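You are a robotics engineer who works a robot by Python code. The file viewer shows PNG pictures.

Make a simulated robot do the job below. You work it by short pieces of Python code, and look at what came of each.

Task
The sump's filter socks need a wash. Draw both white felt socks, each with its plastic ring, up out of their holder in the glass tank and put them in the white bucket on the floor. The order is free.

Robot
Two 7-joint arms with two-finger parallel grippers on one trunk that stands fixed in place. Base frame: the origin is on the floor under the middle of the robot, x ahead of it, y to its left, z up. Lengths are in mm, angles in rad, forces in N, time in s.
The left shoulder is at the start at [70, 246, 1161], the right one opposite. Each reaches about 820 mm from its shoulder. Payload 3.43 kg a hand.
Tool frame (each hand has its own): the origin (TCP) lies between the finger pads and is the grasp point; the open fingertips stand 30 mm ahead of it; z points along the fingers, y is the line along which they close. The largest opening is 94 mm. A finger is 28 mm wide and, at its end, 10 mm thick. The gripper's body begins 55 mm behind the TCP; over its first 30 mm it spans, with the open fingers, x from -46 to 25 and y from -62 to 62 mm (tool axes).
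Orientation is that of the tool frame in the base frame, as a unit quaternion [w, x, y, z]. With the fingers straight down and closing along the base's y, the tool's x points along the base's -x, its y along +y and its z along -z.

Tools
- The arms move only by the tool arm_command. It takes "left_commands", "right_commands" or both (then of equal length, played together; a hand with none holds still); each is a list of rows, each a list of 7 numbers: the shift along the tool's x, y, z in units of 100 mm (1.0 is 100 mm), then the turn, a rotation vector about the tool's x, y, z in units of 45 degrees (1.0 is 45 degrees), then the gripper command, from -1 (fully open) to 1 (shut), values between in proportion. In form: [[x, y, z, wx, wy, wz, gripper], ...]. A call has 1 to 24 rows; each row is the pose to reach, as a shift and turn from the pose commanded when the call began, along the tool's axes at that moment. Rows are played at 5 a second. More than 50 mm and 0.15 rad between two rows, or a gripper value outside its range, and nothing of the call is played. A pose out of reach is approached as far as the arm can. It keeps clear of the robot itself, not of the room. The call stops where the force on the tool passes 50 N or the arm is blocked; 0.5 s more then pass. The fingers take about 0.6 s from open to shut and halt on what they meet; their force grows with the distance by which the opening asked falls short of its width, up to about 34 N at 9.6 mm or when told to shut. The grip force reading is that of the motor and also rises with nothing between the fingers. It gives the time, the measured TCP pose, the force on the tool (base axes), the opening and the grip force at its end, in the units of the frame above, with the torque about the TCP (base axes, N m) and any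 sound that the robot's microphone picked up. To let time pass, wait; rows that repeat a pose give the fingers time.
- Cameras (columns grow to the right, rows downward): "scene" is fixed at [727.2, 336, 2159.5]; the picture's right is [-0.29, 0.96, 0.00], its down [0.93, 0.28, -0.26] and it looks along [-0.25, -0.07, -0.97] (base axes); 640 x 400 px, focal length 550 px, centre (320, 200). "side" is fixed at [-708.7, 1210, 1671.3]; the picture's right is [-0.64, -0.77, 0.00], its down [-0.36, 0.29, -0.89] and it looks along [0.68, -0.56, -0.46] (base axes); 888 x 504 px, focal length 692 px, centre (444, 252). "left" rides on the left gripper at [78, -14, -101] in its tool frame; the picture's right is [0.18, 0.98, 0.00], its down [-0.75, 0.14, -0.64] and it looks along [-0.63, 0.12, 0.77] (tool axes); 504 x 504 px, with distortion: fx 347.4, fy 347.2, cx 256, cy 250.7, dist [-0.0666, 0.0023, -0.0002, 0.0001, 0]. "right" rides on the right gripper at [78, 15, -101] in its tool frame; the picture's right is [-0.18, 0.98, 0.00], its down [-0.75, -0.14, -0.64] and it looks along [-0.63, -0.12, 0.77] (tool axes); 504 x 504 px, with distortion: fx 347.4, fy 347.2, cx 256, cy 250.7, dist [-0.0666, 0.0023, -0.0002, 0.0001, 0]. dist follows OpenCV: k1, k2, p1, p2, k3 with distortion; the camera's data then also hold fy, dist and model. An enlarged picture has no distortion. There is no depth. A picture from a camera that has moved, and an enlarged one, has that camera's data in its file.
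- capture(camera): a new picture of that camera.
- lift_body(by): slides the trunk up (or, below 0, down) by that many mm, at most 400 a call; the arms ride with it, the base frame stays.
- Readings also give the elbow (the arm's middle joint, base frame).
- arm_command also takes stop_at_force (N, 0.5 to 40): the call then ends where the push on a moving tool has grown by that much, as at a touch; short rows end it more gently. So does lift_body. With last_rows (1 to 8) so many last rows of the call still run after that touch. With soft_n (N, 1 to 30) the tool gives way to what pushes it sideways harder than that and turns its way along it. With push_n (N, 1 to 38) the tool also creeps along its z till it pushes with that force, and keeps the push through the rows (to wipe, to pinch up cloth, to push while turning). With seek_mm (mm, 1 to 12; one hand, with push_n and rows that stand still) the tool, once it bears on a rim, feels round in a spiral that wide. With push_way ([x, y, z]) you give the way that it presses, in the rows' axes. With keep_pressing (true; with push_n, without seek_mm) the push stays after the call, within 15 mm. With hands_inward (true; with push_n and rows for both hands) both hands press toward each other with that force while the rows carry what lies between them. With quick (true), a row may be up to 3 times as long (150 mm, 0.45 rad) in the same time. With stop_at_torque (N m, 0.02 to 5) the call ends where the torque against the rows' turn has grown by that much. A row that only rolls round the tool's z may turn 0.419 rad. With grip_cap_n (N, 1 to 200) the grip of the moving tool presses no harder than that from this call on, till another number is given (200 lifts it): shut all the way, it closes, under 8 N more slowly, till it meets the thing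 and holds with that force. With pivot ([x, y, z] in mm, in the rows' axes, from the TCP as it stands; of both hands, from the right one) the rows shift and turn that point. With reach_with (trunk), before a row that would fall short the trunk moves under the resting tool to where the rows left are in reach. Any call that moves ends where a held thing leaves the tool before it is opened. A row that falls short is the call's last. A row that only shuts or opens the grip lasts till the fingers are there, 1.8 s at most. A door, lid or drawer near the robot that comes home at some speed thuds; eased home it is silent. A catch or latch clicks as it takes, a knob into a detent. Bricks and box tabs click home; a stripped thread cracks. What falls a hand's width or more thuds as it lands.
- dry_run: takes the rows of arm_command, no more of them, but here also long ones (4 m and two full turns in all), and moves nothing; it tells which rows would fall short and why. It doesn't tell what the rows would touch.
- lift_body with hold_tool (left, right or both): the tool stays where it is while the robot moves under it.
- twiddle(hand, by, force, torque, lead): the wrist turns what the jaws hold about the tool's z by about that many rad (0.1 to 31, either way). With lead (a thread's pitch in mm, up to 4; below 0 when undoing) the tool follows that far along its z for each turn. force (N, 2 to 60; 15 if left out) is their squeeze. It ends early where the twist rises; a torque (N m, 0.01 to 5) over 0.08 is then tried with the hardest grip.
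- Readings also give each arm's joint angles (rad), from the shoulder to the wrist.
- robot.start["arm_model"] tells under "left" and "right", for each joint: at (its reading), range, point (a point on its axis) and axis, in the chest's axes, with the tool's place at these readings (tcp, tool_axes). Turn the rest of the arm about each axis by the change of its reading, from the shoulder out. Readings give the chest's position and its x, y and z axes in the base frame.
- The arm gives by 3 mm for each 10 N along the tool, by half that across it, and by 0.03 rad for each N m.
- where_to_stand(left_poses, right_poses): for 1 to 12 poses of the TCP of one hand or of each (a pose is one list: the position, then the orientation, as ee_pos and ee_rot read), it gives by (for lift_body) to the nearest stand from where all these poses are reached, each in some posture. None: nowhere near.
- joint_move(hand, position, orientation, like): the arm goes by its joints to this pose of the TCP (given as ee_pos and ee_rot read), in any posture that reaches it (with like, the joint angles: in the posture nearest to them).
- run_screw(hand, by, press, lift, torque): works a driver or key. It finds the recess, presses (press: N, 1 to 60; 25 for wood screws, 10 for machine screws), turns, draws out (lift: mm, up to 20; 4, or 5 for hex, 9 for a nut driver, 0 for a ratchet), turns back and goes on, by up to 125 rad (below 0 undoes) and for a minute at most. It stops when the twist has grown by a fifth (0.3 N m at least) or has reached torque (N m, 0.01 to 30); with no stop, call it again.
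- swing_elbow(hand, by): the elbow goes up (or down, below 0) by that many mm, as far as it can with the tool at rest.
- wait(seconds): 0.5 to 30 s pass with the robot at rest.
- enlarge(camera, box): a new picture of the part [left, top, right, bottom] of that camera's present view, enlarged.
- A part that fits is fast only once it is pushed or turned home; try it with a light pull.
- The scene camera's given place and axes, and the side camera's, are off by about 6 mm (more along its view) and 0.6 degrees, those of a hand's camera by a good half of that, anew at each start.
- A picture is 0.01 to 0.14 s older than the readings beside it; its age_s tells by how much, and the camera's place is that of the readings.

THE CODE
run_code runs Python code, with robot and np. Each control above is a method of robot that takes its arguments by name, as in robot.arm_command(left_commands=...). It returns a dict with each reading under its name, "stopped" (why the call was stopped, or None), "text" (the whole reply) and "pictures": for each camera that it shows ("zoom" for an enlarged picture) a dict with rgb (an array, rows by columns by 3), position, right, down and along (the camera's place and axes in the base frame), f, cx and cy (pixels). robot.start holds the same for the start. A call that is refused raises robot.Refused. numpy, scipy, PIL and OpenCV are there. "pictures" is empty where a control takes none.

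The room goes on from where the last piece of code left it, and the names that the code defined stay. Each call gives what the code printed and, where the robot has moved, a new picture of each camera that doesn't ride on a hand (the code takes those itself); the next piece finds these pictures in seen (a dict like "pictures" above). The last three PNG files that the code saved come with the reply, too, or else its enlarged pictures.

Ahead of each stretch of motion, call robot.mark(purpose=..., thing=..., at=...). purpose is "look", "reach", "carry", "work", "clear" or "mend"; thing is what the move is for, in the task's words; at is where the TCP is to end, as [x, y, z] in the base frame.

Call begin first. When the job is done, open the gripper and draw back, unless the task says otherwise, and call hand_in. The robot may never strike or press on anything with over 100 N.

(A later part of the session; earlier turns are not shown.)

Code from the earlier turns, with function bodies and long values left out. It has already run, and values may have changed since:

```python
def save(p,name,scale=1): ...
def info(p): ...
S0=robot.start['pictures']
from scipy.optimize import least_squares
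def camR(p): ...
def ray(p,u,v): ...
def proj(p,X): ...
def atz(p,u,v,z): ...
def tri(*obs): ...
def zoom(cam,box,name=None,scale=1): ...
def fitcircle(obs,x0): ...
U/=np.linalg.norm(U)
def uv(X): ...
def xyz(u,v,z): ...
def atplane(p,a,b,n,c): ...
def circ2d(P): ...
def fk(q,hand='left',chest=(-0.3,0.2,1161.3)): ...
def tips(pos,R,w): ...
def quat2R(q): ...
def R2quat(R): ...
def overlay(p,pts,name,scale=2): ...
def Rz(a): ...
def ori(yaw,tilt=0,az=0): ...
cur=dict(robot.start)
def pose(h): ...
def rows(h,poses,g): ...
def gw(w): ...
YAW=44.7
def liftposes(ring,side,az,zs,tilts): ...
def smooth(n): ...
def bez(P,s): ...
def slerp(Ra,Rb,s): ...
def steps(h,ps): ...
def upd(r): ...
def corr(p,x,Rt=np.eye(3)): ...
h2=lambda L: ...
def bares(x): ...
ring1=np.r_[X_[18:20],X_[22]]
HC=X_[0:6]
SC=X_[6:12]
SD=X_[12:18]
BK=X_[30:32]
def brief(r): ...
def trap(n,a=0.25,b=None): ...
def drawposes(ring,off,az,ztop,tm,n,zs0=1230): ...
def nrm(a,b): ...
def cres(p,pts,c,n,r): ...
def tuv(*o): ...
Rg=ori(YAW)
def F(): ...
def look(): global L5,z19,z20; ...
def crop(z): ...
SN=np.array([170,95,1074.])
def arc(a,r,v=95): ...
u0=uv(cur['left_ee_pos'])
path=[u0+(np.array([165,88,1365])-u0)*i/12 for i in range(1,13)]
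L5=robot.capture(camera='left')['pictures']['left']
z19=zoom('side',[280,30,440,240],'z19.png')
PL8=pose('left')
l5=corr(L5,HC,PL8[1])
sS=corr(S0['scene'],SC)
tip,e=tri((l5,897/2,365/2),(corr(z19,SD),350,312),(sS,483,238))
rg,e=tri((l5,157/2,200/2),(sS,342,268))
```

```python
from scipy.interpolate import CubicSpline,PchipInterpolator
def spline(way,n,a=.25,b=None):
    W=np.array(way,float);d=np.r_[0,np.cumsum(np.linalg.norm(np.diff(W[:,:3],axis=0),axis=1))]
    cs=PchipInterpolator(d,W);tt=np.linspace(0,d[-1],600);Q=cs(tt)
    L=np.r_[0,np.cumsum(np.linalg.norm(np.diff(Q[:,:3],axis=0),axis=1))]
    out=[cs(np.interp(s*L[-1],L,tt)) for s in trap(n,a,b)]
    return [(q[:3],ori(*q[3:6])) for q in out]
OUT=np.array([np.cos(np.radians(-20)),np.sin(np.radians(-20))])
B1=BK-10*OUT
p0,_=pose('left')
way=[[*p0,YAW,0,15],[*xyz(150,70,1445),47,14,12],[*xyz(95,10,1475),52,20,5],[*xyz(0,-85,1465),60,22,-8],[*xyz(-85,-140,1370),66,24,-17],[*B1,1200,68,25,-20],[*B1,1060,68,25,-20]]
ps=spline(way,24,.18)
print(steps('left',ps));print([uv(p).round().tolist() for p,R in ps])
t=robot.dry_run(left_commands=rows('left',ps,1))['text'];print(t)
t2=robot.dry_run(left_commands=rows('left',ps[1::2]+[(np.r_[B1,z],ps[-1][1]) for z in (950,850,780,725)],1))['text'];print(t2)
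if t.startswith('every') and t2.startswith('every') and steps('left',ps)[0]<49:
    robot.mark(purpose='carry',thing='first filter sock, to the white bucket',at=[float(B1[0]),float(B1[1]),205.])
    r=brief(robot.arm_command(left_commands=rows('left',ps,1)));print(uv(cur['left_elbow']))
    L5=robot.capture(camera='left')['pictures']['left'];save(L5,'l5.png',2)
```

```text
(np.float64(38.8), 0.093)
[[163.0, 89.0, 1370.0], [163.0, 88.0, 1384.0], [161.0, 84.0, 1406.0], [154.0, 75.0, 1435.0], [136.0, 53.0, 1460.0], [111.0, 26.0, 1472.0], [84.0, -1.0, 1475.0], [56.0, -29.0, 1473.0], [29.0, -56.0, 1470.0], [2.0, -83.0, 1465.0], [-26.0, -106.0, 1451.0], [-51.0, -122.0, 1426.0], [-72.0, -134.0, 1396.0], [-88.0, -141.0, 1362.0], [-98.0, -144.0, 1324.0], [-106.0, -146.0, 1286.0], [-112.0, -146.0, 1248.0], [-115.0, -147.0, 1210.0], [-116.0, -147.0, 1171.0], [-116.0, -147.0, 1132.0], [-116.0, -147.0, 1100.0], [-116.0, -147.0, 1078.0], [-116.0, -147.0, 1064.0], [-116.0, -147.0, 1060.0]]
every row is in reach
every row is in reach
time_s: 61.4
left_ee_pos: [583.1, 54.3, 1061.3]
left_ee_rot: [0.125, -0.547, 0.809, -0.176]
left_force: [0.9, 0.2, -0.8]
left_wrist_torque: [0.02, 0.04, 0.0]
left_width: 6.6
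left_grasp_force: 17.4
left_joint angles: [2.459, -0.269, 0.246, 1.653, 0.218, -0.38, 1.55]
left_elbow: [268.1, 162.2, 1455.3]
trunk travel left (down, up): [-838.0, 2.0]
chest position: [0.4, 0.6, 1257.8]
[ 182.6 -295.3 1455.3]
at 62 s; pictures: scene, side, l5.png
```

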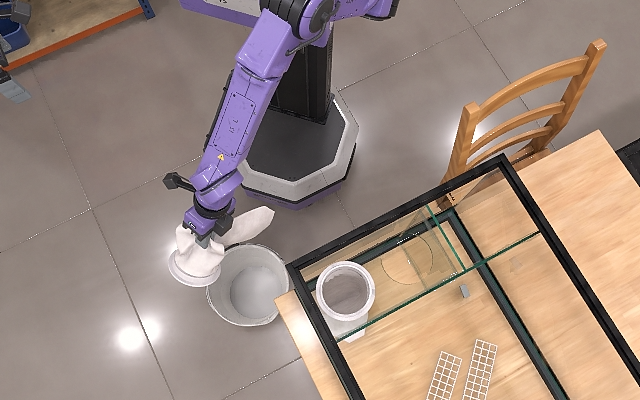

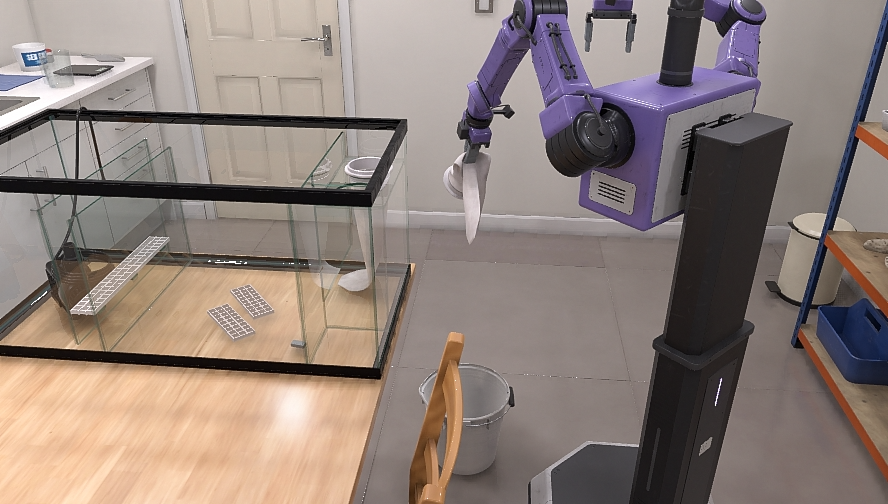

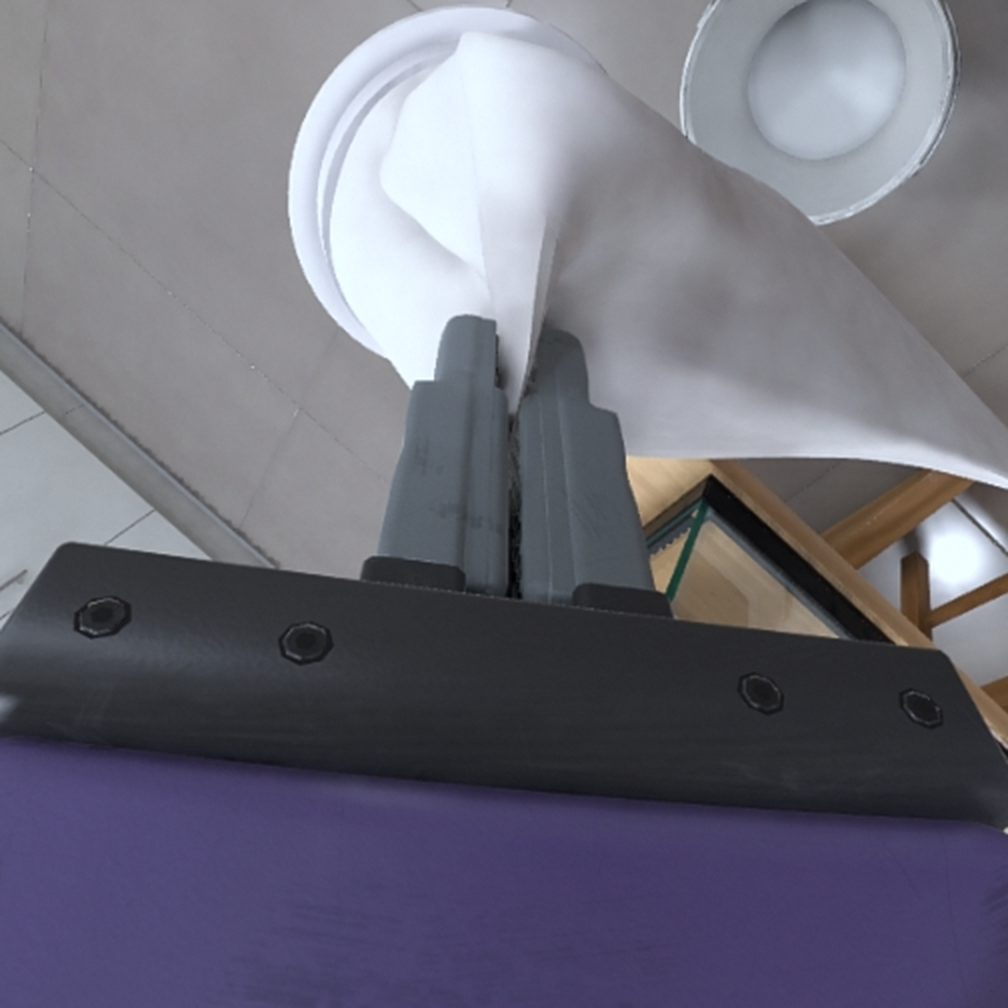

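```python
sD=corr(S0['side'],SD);PL9=pose('left');l5=corr(L5,HC,PL9[1])
tip,e=tri((sS,274,211),(sD,470,238));print('tip',tip,e,tip-PL9[0],uv(tip))
rg,e=tri((sS,173,277),(sD,445,178),(l5,289/2,200/2));print('ring edge',rg,e,rg-PL9[0])
print('bucket',circ2d(np.array([atz(l5,a/2,b/2,264) for a,b in [(683,100),(700,25),(815,222),(880,200),(930,150),(955,70)]])))
r=brief(robot.lift_body(by=-400))
if not r['stopped']: r=brief(robot.lift_body(by=-110))
L5=robot.capture(camera='left')['pictures']['left'];save(L5,'l5.png',2)
z19=zoom('side',[380,250,580,490],'z19.png')
z20=zoom('scene',[170,210,330,340],'z20.png',2)
```

```text
tip [459.7 153.3 887.8] [7.3, 7.3] [-123.4   99.  -173.5] [  41.6 -165.2  887.8]
ring edge [694.   18.8 959.4] [29.1, 28.6, 10.2] [ 110.9  -35.5 -101.9]
bucket (array([590.4,  47.8, 138.8]), np.float64(1.03))
time_s: 67.0
left_ee_pos: [582.9, 54.6, 662.2]
left_ee_rot: [0.125, -0.547, 0.809, -0.176]
left_force: [0.2, -0.4, -0.2]
left_wrist_torque: [0.04, 0.01, -0.01]
left_width: 6.6
left_grasp_force: 18.0
left_joint angles: [2.457, -0.26, 0.253, 1.653, 0.188, -0.38, 1.573]
left_elbow: [269.0, 163.5, 1054.7]
trunk travel left (down, up): [-438.0, 402.0]
chest position: [0.7, -0.5, 857.7]
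time_s: 69.3
left_ee_pos: [582.1, 55.0, 552.2]
left_ee_rot: [0.126, -0.548, 0.808, -0.175]
left_force: [0.2, 0.7, -0.2]
left_wrist_torque: [0.02, 0.0, 0.0]
left_width: 6.6
left_grasp_force: 17.6
left_joint angles: [2.457, -0.26, 0.253, 1.655, 0.185, -0.379, 1.574]
left_elbow: [270.4, 163.6, 943.6]
trunk travel left (down, up): [-328.0, 512.0]
chest position: [0.6, 0.3, 748.5]
at 70 s; pictures: scene, side, l5.png, z19.png, z20.png
```

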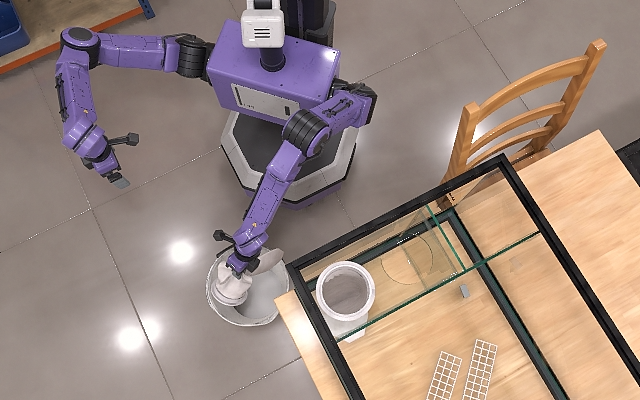

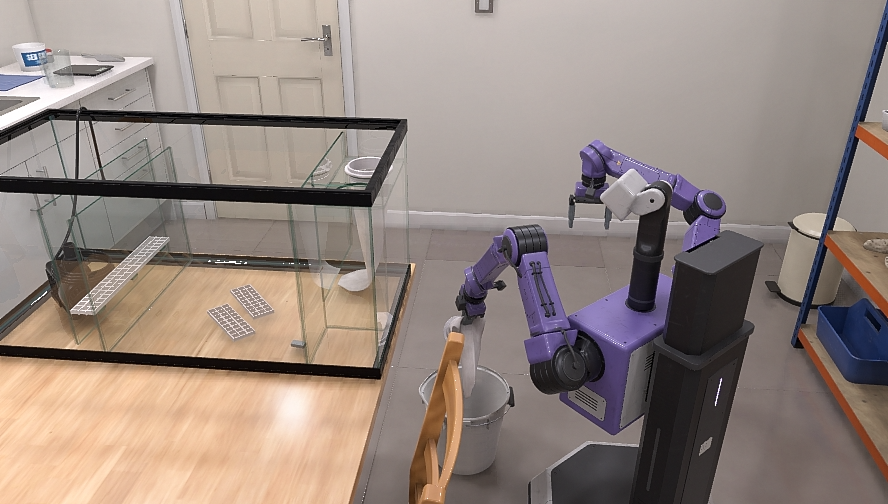

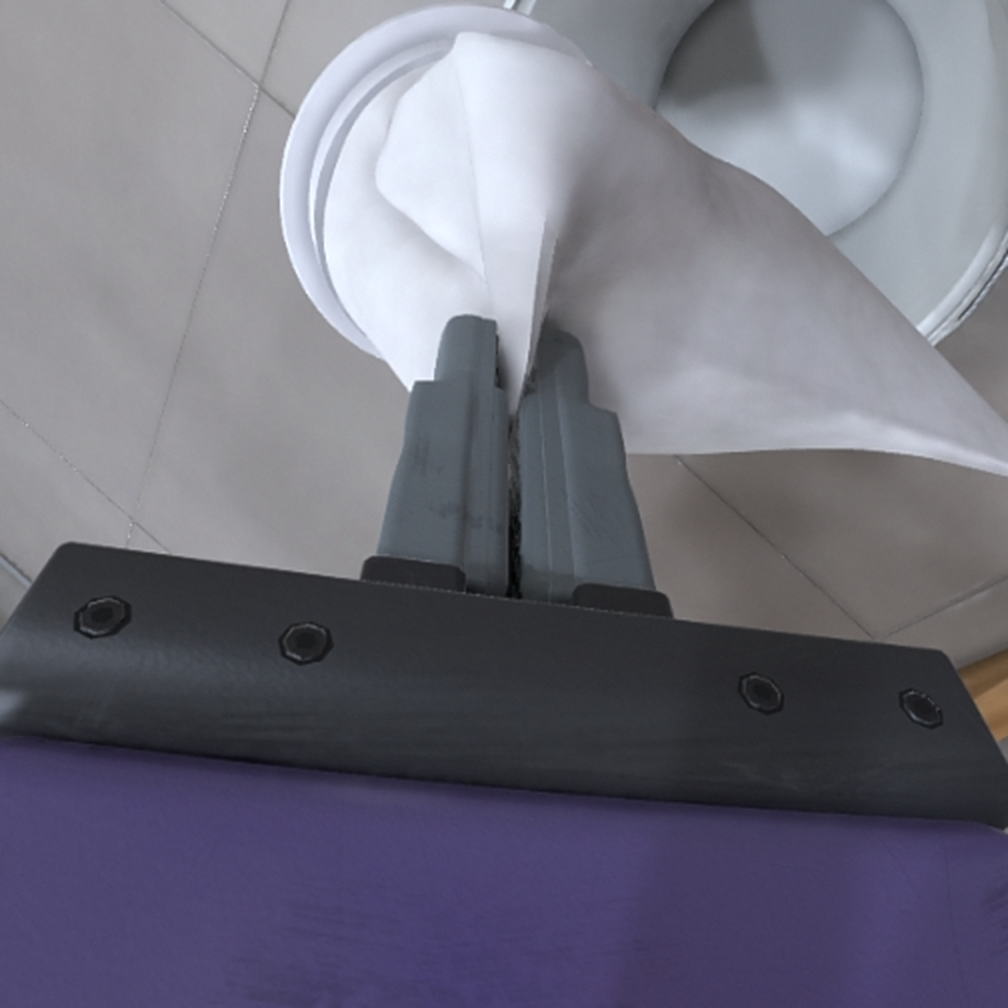

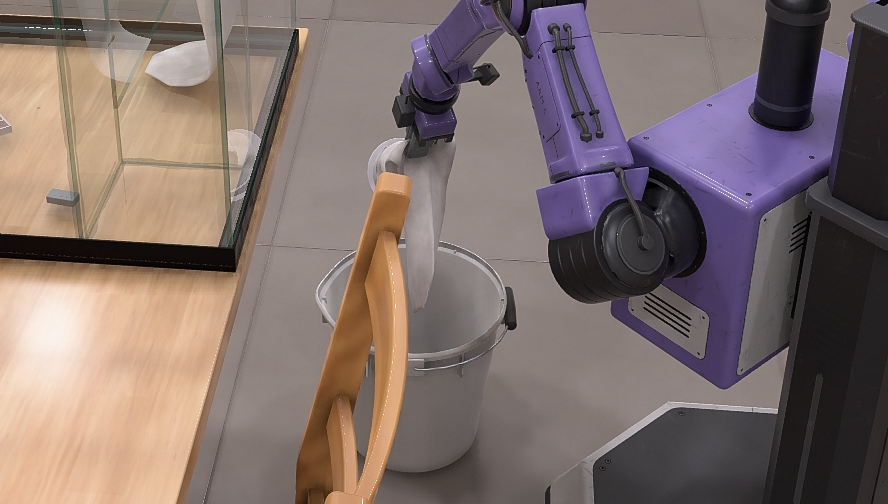

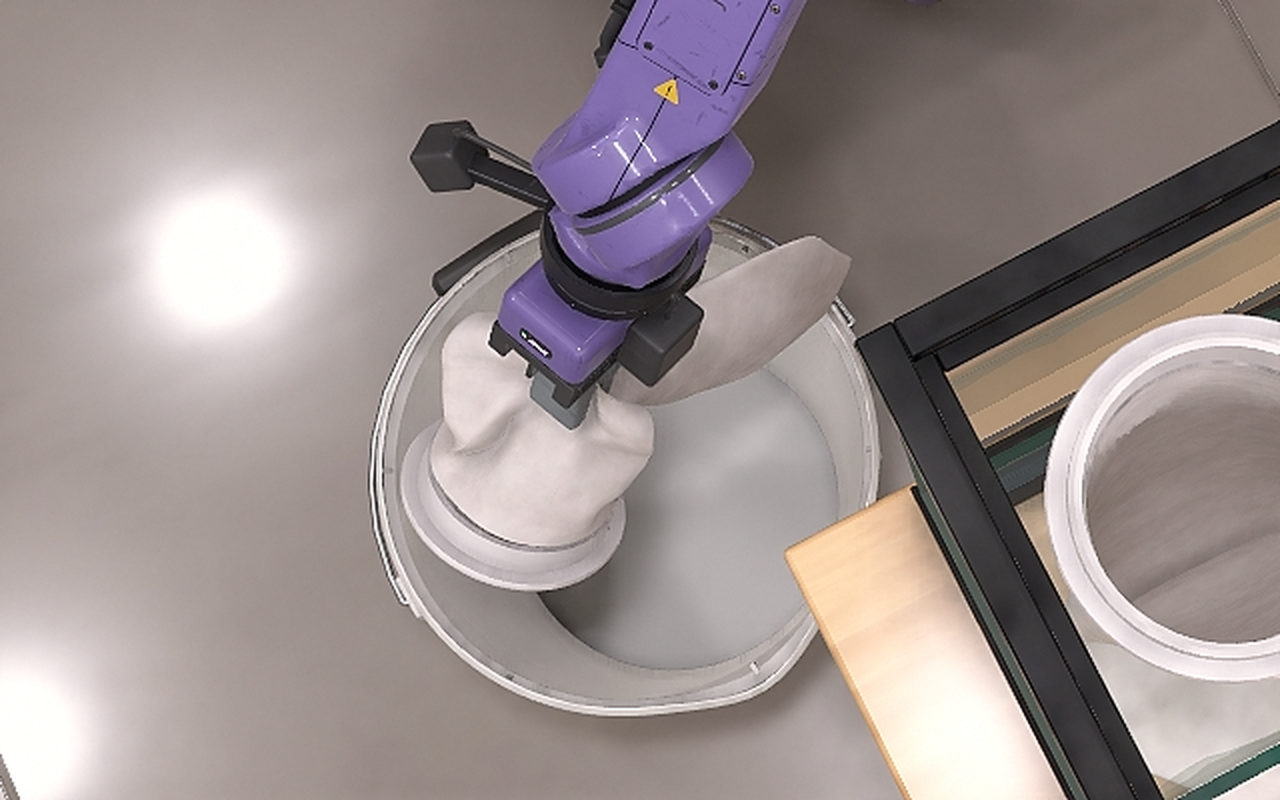

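```python
BK=np.array([591.,49.])
PL9=pose('left');l5=corr(L5,HC,PL9[1]);s20=corr(z20,SC);s19=corr(z19,SD)
tip,e=tri((s20,851/2,258/2),(s19,413,305));print('tip',tip-PL9[0],e)
a=h2([(440,421),(410,450),(401,490),(425,545),(480,580),(540,590),(595,568),(622,530),(623,500)]);b=h2([(380,358),(320,305),(285,235),(283,160),(320,80),(385,27),(470,5),(540,22),(590,62)])
s=least_squares(lambda x:cres(s20,a,x[:3],nrm(*x[3:5]),57.5)+cres(l5,b,x[:3],nrm(*x[3:5]),57.5),[*(PL9[0]+[60,-25,-95]),.5,0]);print('ring',(s.x[:3]-PL9[0]).round(),nrm(*s.x[3:]).round(2),np.abs(s.fun).max())
p0,_=pose('left')
way=[[*p0,68,25,-20],[622,24,490,68,29,-20],[632,17,432,68,30,-20],[600,42,392,68,30,-20],[576,58,345,68,28,-20],[568,60,280,68,25,-20],[566,60,212,68,22,-20]]
ps=spline(way,22,.2,.3);print(steps('left',ps))
t=robot.dry_run(left_commands=rows('left',ps,1))['text'];print(t)
def handpts(p,R):
    P=[[x,y,z] for x in(-46,25) for y in(-56,56) for z in(-55,-85,-115)]+[[x,y,z] for x in(75,110) for y in(-35,5) for z in(-92,-130)]
    return p+np.array(P)@R.T
H=handpts(*ps[-1]);print(np.c_[np.hypot(*(H[:,:2]-BK).T),H[:,2]].round().tolist())
```

```text
tip [-112.7   96.9 -177.5] [7.1, 7.1]
ring [  58.  -26. -110.] [-0.63  0.16  0.76] 1.1666457749152812
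(np.float64(23.5), 0.019)
every row is in reach
[[46.0, 285.0], [46.0, 312.0], [49.0, 340.0], [110.0, 243.0], [120.0, 270.0], [131.0, 298.0], [25.0, 284.0], [26.0, 311.0], [32.0, 339.0], [103.0, 242.0], [114.0, 270.0], [125.0, 297.0], [81.0, 309.0], [87.0, 345.0], [100.0, 294.0], [111.0, 330.0], [114.0, 309.0], [119.0, 344.0], [129.0, 294.0], [137.0, 329.0]]
at 70 s; pictures: scene, side
```

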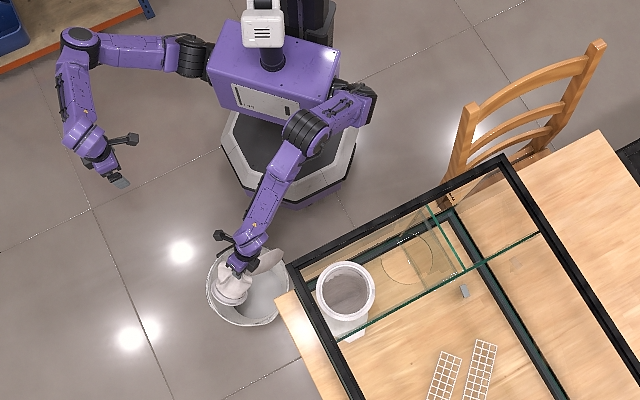

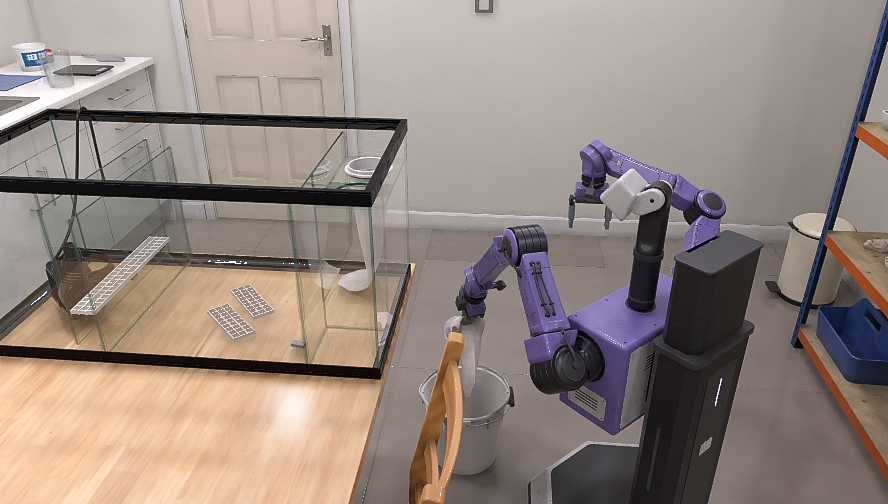

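```python
way=[[*p0,68,25,-20],[620,26,490,68,29,-20],[630,19,432,68,30,-20],[600,42,402,68,30,-20],[580,56,350,68,28,-20],[577,57,280,68,24,-20],[577,57,208,68,19,-20]]
ps=spline(way,22,.2,.3);print(steps('left',ps))
t=robot.dry_run(left_commands=rows('left',ps,1))['text'];print(t)
if t.startswith('every'):
    r=brief(robot.arm_command(left_commands=rows('left',ps,1)))
def lookb():
    global L5,z19,z20
    L5=robot.capture(camera='left')['pictures']['left'];save(L5,'l5.png',2)
    z19=zoom('side',[390,320,560,490],'z19.png')
    z20=zoom('scene',[170,210,330,340],'z20.png',2)
lookb()
```

```text
(np.float64(23.5), 0.025)
every row is in reach
time_s: 74.8
left_ee_pos: [576.7, 54.6, 207.3]
left_ee_rot: [0.098, -0.551, 0.817, -0.136]
left_force: [0.0, -0.2, 0.1]
left_wrist_torque: [-0.02, 0.02, -0.02]
left_width: 6.6
left_grasp_force: 17.5
left_joint angles: [1.328, -0.361, -0.106, 0.782, 0.115, -0.262, 1.587]
left_elbow: [327.7, 145.8, 651.5]
trunk travel left (down, up): [-328.0, 512.0]
chest position: [1.1, -0.6, 747.9]
at 75 s; pictures: scene, side, l5.png, z19.png, z20.png
```

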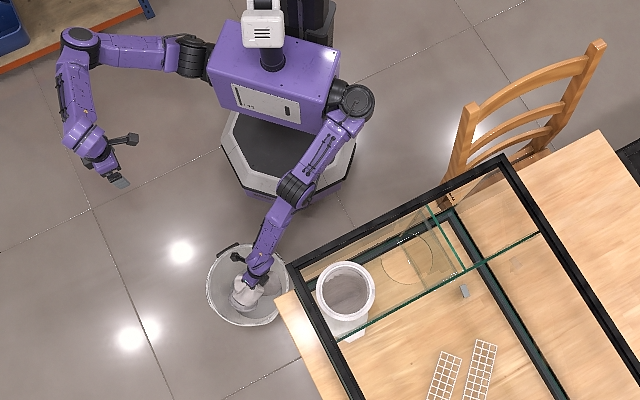

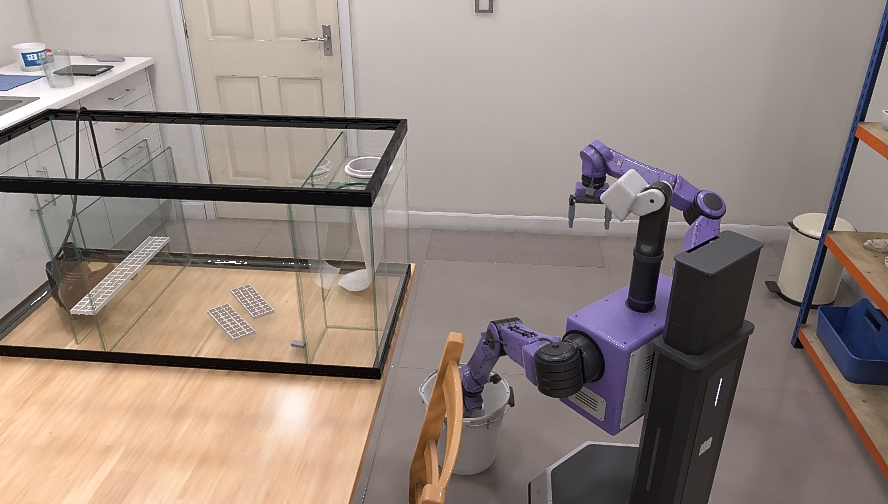

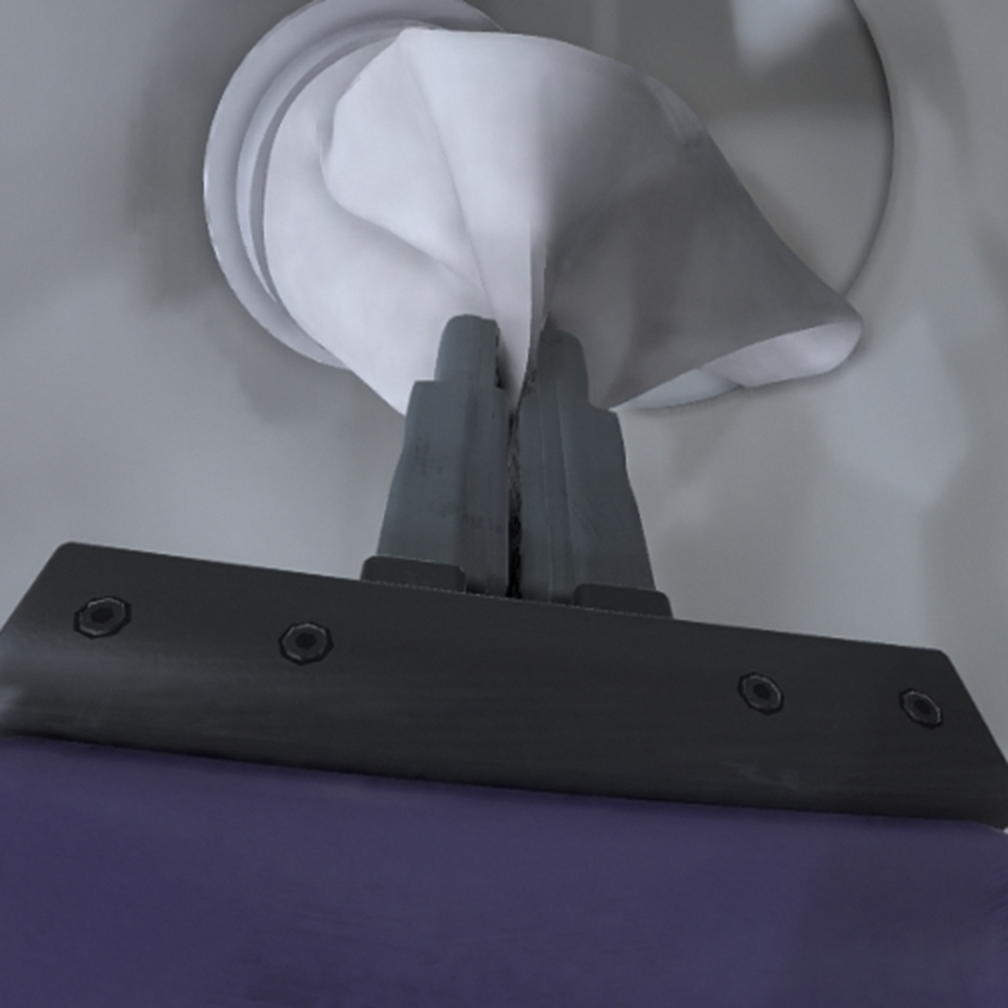

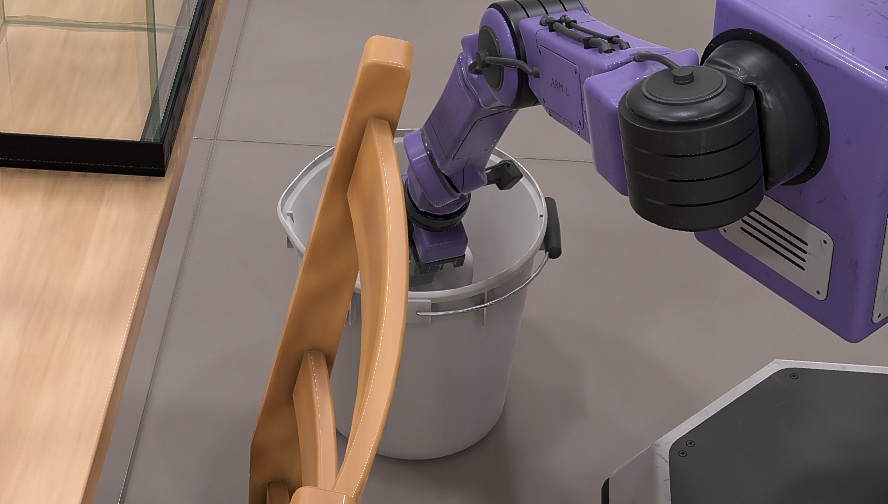

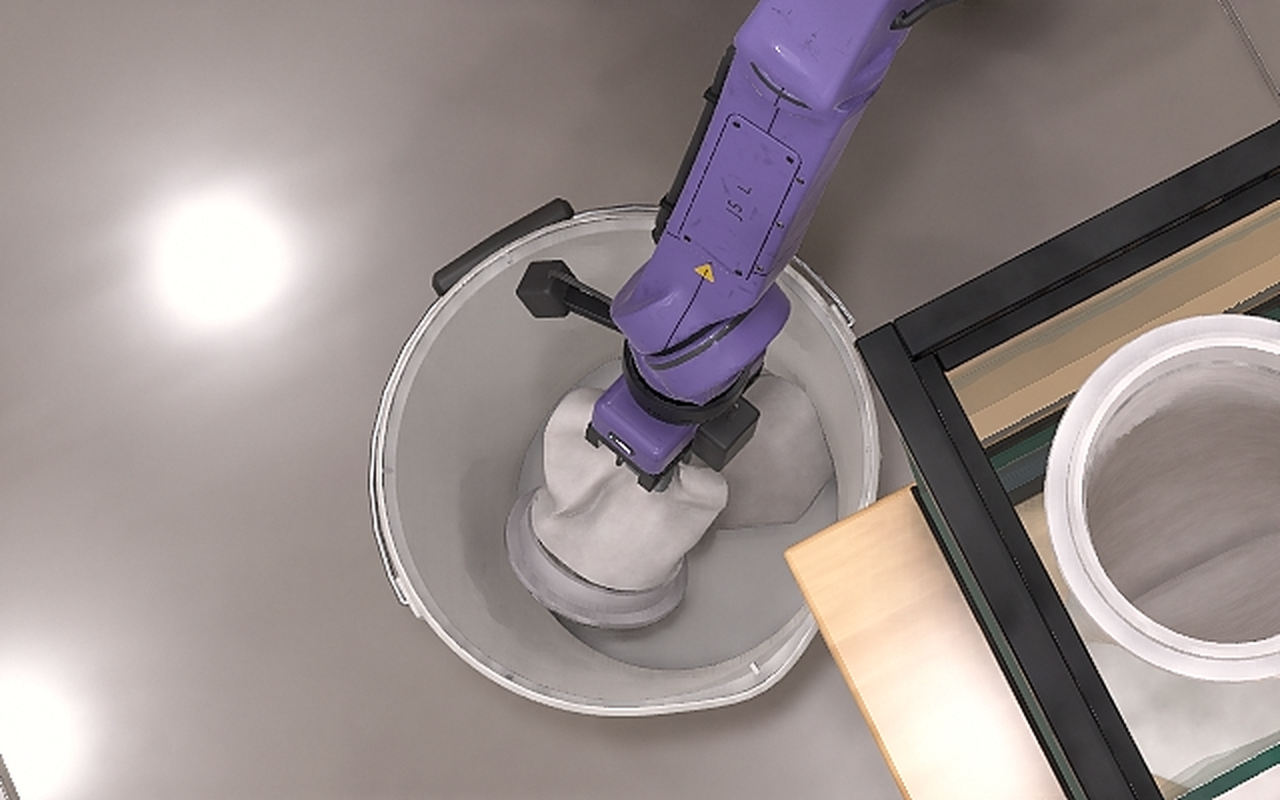

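```python
p0,_=pose('left')
way=[[*p0,68,19,-20],[572,57,330,66,19,-20],[562,62,560,55,10,-20],[550,75,790,YAW,0,-20]]
ps=spline(way,18,.3,.25);print(steps('left',ps))
g=[gw(60)]*8+[gw(w) for w in np.linspace(57,28,10)]
t=robot.dry_run(left_commands=rows('left',ps,g))['text'];print(t)
if t.startswith('every'):
    robot.mark(purpose='clear',thing='first filter sock, in the white bucket',at=[550.,75.,790.])
    r=brief(robot.arm_command(left_commands=[[0,0,0,0,0,0,gw(60)]]))
    r=brief(robot.arm_command(left_commands=rows('left',ps,g)));print(uv(cur['left_elbow']))
lookb()
```

```text
(np.float64(44.6), 0.059)
every row is in reach
time_s: 76.0
left_ee_pos: [576.7, 54.4, 207.0]
left_ee_rot: [0.096, -0.552, 0.817, -0.136]
left_force: [0.3, -0.3, 0.0]
left_mean force: [0.17, 0.08, -0.27]
left_wrist_torque: [-0.03, 0.02, -0.03]
left_width: 60.0
left_grasp_force: 0.0
left_joint angles: [1.326, -0.36, -0.105, 0.778, 0.115, -0.264, 1.585]
left_elbow: [329.2, 147.5, 653.0]
trunk travel left (down, up): [-328.0, 512.0]
chest position: [1.0, -0.6, 747.9]
time_s: 80.1
left_ee_pos: [552.3, 74.5, 790.8]
left_ee_rot: [0.0, -0.379, 0.925, 0.0]
left_force: [0.3, -0.2, -0.1]
left_wrist_torque: [0.05, -0.06, 0.03]
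left_width: 27.9
left_grasp_force: 0.0
left_joint angles: [2.595, -0.103, 0.405, 1.112, 0.436, -1.796, 1.747]
left_elbow: [243.6, 205.3, 981.3]
trunk travel left (down, up): [-328.0, 512.0]
chest position: [1.0, -0.6, 748.1]
[ 230.5 -282.4  981.3]
at 80 s; pictures: scene, side, l5.png, z19.png, z20.png
```

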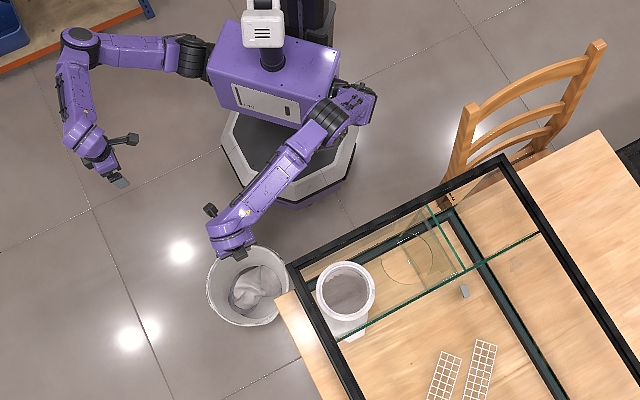

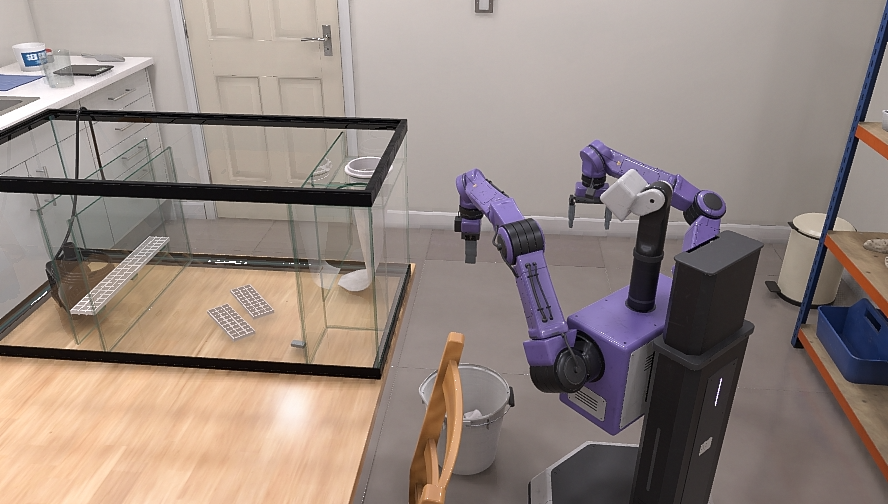

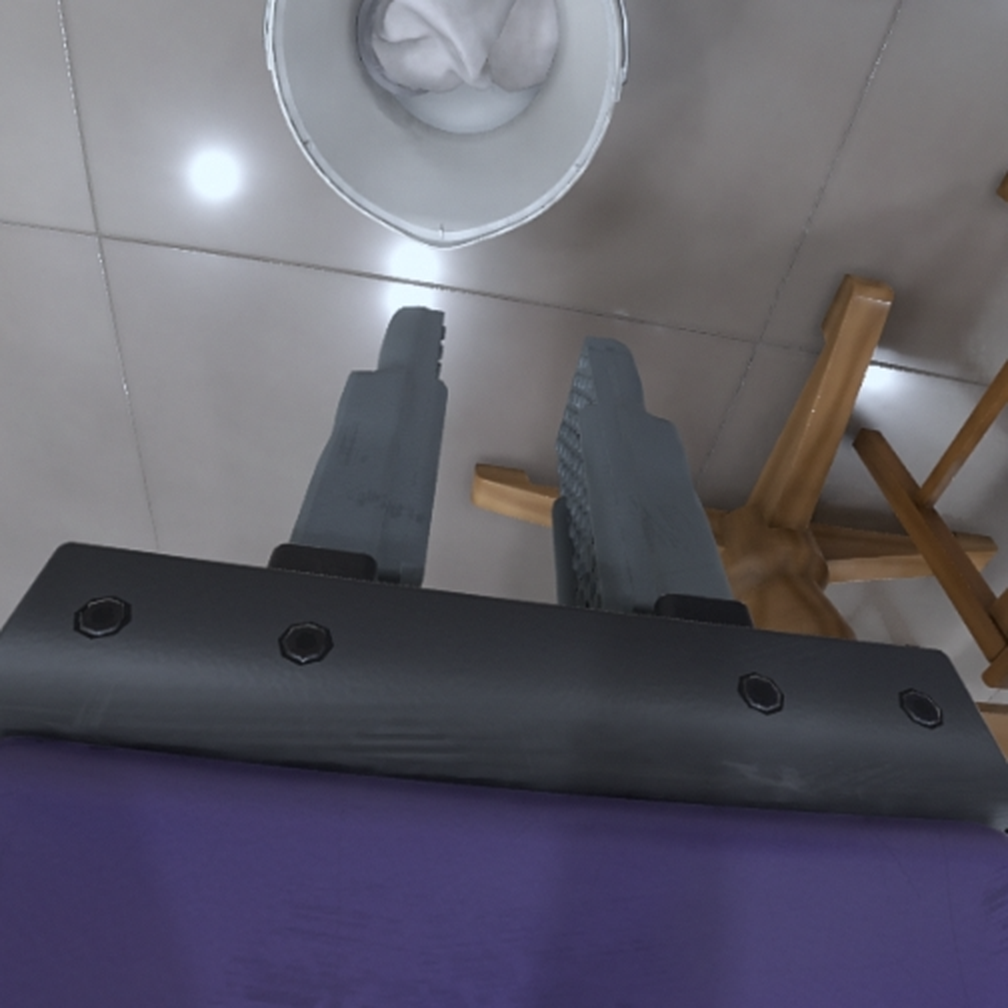

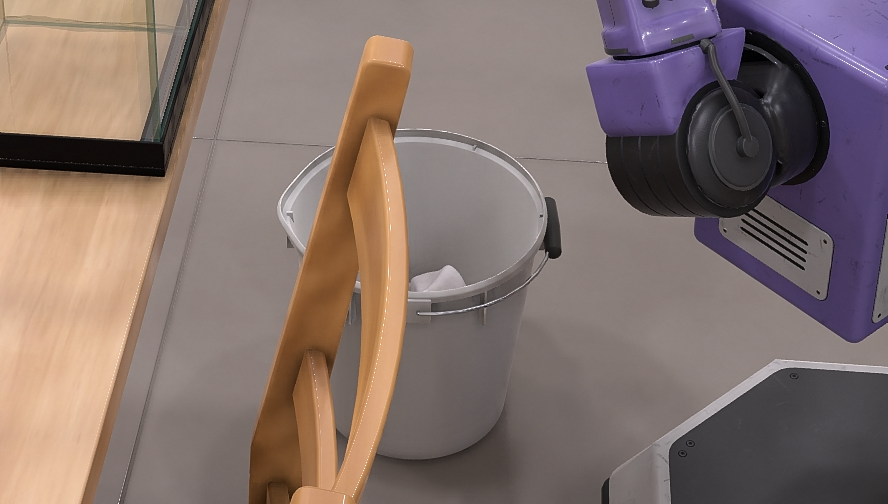

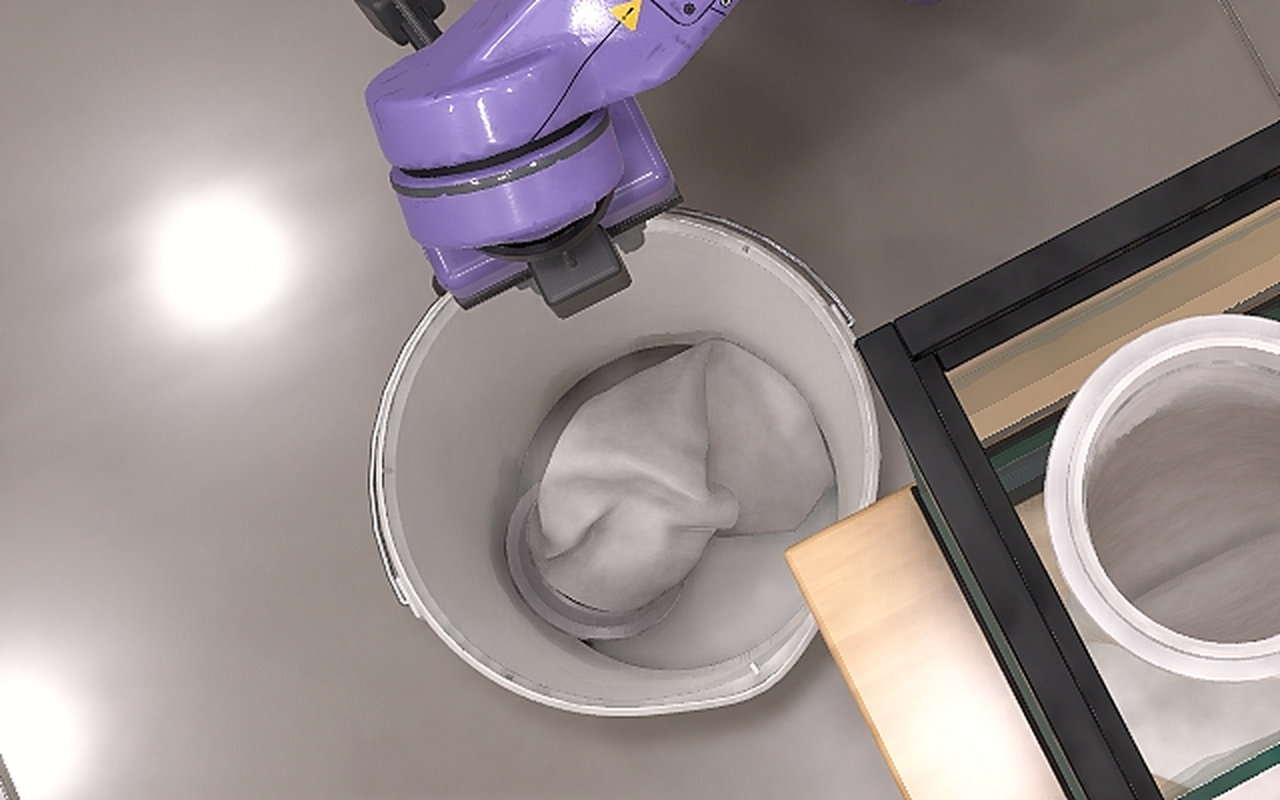

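```python
G1=ring1+46.2*U
robot.mark(purpose='reach',thing='second filter sock, by its plastic ring',at=[float(G1[0]),float(G1[1]),1112.5])
r=brief(robot.lift_body(by=400))
if not r['stopped']: r=brief(robot.lift_body(by=110))
p0,Ra=pose('left');pre=np.r_[G1[:2],1140]
ps=[(bez([p0,[G1[0]-5,G1[1]-40,1315],[G1[0],G1[1],1300],[G1[0],G1[1],1230],pre],s),Rg) for s in smooth(400)]
P=np.array([p0]+[p for p,R in ps]);Lc=np.r_[0,np.cumsum(np.linalg.norm(np.diff(P,axis=0),axis=1))]
ps=[(np.array([np.interp(s*Lc[-1],Lc,P[:,k]) for k in range(3)]),Rg) for s in trap(17,.2,.5)]
print(steps('left',ps),[uv(p).round().tolist() for p,R in ps])
t=robot.dry_run(left_commands=rows('left',ps,gw(22)))['text'];print(t)
if t.startswith('every') and p0[2]>1280:
    r=brief(robot.arm_command(left_commands=rows('left',ps,gw(22))))
    PLa=pose('left');La=robot.capture(camera='left')['pictures']['left'];save(La,'la.png',2)
```

```text
time_s: 85.5
left_ee_pos: [552.7, 74.6, 1190.2]
left_ee_rot: [0.0, -0.38, 0.925, 0.0]
left_force: [0.5, -0.5, 0.3]
left_wrist_torque: [-0.02, 0.03, 0.01]
left_width: 27.9
left_grasp_force: 0.1
left_joint angles: [2.592, -0.098, 0.412, 1.115, 0.426, -1.792, 1.751]
left_elbow: [241.8, 205.3, 1381.8]
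trunk travel left (down, up): [-728.0, 112.0]
chest position: [-0.3, -1.3, 1148.2]
time_s: 87.4
left_ee_pos: [552.1, 73.5, 1298.5]
left_ee_rot: [0.0, -0.38, 0.925, 0.001]
left_force: [-0.5, 0.4, 0.2]
left_wrist_torque: [0.0, 0.0, 0.0]
left_width: 27.9
left_grasp_force: 0.1
left_joint angles: [2.592, -0.099, 0.41, 1.114, 0.428, -1.794, 1.751]
left_elbow: [243.6, 207.9, 1486.2]
trunk travel left (down, up): [-838.0, 2.0]
chest position: [-1.1, -0.6, 1257.7]
(np.float64(39.5), 0.002) [[-76.0, -151.0, 1299.0], [-65.0, -138.0, 1300.0], [-45.0, -117.0, 1301.0], [-19.0, -87.0, 1303.0], [7.0, -58.0, 1304.0], [33.0, -28.0, 1304.0], [60.0, 1.0, 1301.0], [85.0, 31.0, 1295.0], [109.0, 58.0, 1279.0], [123.0, 74.0, 1252.0], [128.0, 81.0, 1224.0], [130.0, 83.0, 1198.0], [130.0, 83.0, 1177.0], [131.0, 84.0, 1161.0], [131.0, 84.0, 1149.0], [131.0, 84.0, 1142.0], [131.0, 84.0, 1140.0]]
every row is in reach
time_s: 91.1
left_ee_pos: [576.3, 391.1, 1141.8]
left_ee_rot: [0.0, -0.38, 0.925, 0.001]
left_force: [-0.3, -0.2, 0.6]
left_wrist_torque: [-0.01, 0.02, 0.02]
left_width: 22.2
left_grasp_force: 0.0
left_joint angles: [2.456, 0.449, 0.094, 1.314, -0.059, -1.368, 1.134]
left_elbow: [259.3, 368.7, 1441.7]
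trunk travel left (down, up): [-838.0, 2.0]
chest position: [-0.8, -0.5, 1257.6]
at 91 s; pictures: scene, side, la.png
```

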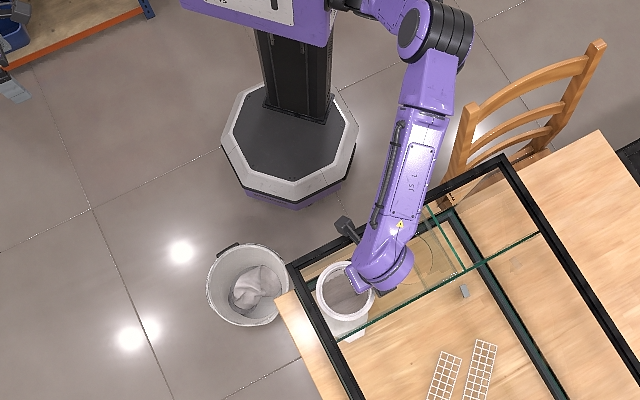

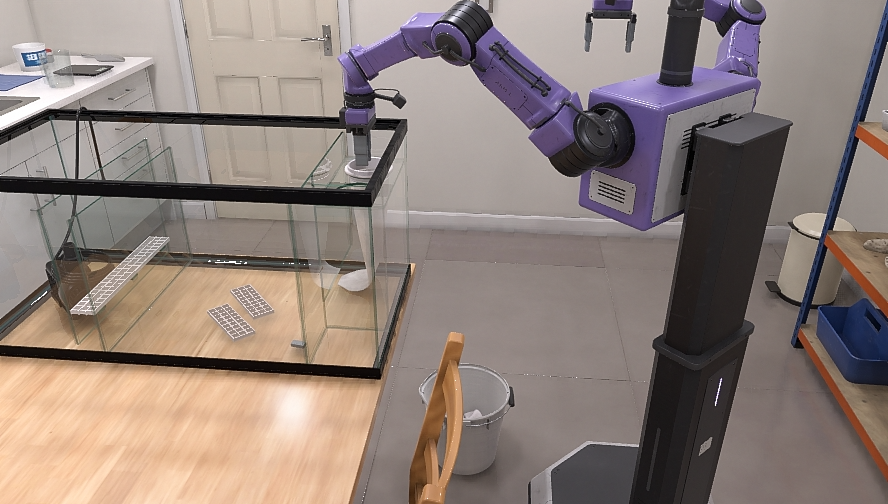

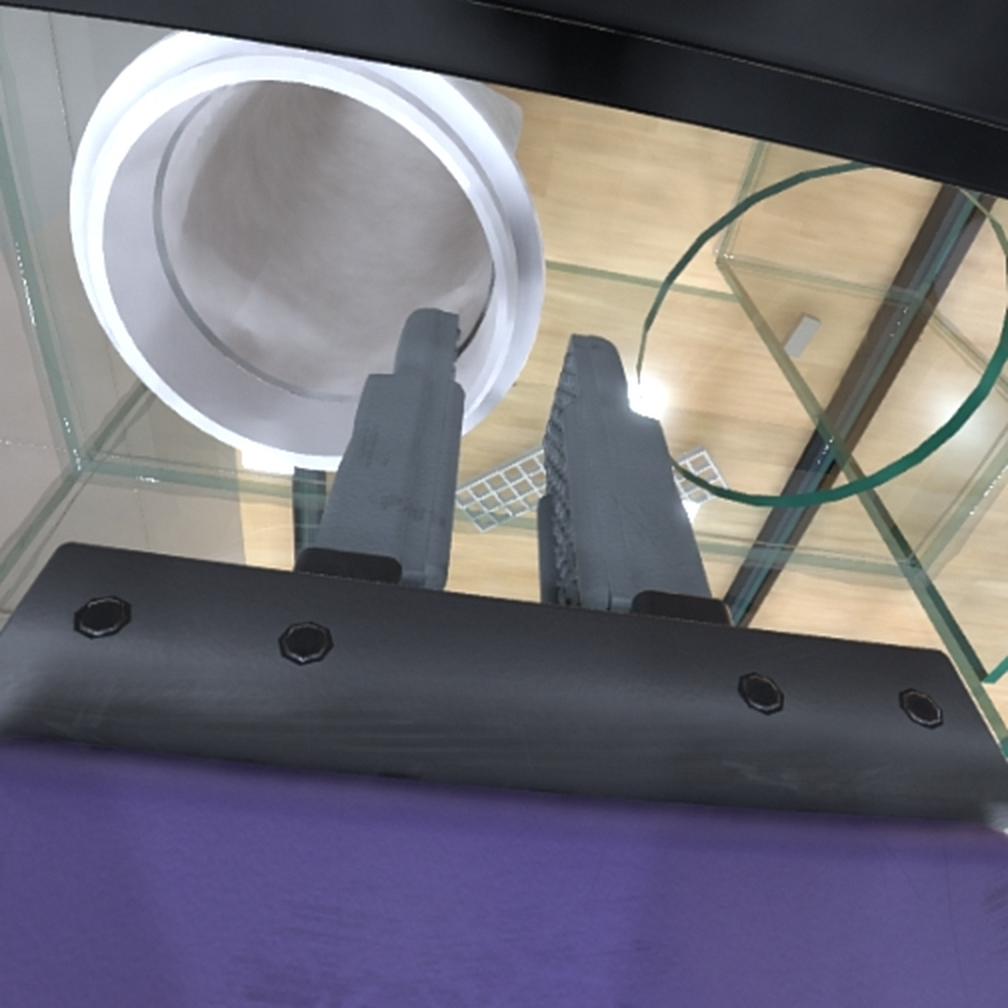

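```python
la=corr(La,HC,PLa[1])
c,e=circ2d(np.array([atz(la,a/2,b/2,1091) for a,b in [(103,230),(125,155),(180,104),(270,80),(370,107),(450,175),(494,275),(484,350),(320,456),(240,435),(170,385),(120,310)]]))
print(c,e,ring1)
ring1=np.array([c[0],c[1],1091.]);G1=ring1+46.4*U
p0,Ra=pose('left');print(uv(p0),uv(G1))
cur['left_ee_pos']=pre.tolist();cur['left_ee_rot']=R2quat(Rg)
zs=[1135,1130,1125,1121,1118,1115.5,1113.8,1112.5,1111.4,1110.4,1109.6]
fr=[.4,.8]+[1]*9
ps=[(np.r_[pre[:2]+(G1[:2]-pre[:2])*f,z],Rg) for z,f in zip(zs,fr)]
if abs(c[2]-45.7)<1.2 and np.linalg.norm(G1[:2]-pre[:2])<5:
    r=brief(robot.arm_command(left_commands=rows('left',ps,gw(16)),stop_at_force=4))
    if cur['left_ee_pos'][2]<1115:
        r=brief(robot.arm_command(left_commands=[[0,0,0,0,0,0,1]]))
    print(uv(cur['left_ee_pos']),F())
    Lb=robot.capture(camera='left')['pictures']['left'];save(Lb,'lb.png',2)
OFF1=np.array([0,-46.2,52.])
for ztop,tm in [(1590,43),(1595,46),(1600,50)]:
    ps=drawposes(ring1,OFF1,15,ztop,tm,24,1270)
    print(ztop,tm,steps('left',ps),ps[-1][0].round(),robot.dry_run(left_commands=rows('left',ps,1))['text'][:200])
```

```text
[606.8 357.2  45.2] 0.37 [ 606.6015504   358.5566135  1091.04725621]
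[ 128.9   84.9 1141.8] [ 129.7   82.7 1091. ]
time_s: 93.5
left_ee_pos: [575.0, 391.5, 1113.4]
left_ee_rot: [0.0, -0.379, 0.926, 0.001]
left_force: [0.6, -0.2, 1.7]
left_wrist_torque: [0.01, 0.03, 0.03]
left_width: 16.0
left_grasp_force: 0.3
left_joint angles: [2.414, 0.45, 0.087, 1.337, -0.087, -1.286, 1.11]
left_elbow: [265.7, 371.2, 1435.1]
trunk travel left (down, up): [-838.0, 2.0]
chest position: [-1.0, -0.6, 1257.6]
time_s: 94.1
left_ee_pos: [574.8, 391.5, 1113.5]
left_ee_rot: [0.0, -0.379, 0.925, 0.001]
left_force: [0.2, 0.8, 3.2]
left_mean force: [0.22, 0.25, 2.79]
left_wrist_torque: [0.01, 0.0, 0.03]
left_width: 5.9
left_grasp_force: 34.2
left_joint angles: [2.414, 0.45, 0.087, 1.337, -0.089, -1.285, 1.11]
left_elbow: [265.7, 371.2, 1435.1]
trunk travel left (down, up): [-838.0, 2.0]
chest position: [-1.3, -0.7, 1257.6]
[ 130.2   84.1 1113.5] [0.4 0.7 3.2]
1590 43 (np.float64(27.5), 0.076) [ 546.  382. 1612.] every row is in reach
1595 46 (np.float64(27.8), 0.081) [ 545.  382. 1615.] every row is in reach
1600 50 (np.float64(28.0), 0.088) [ 544.  382. 1616.] every row is in reach
at 94 s; pictures: scene, side, lb.png
```

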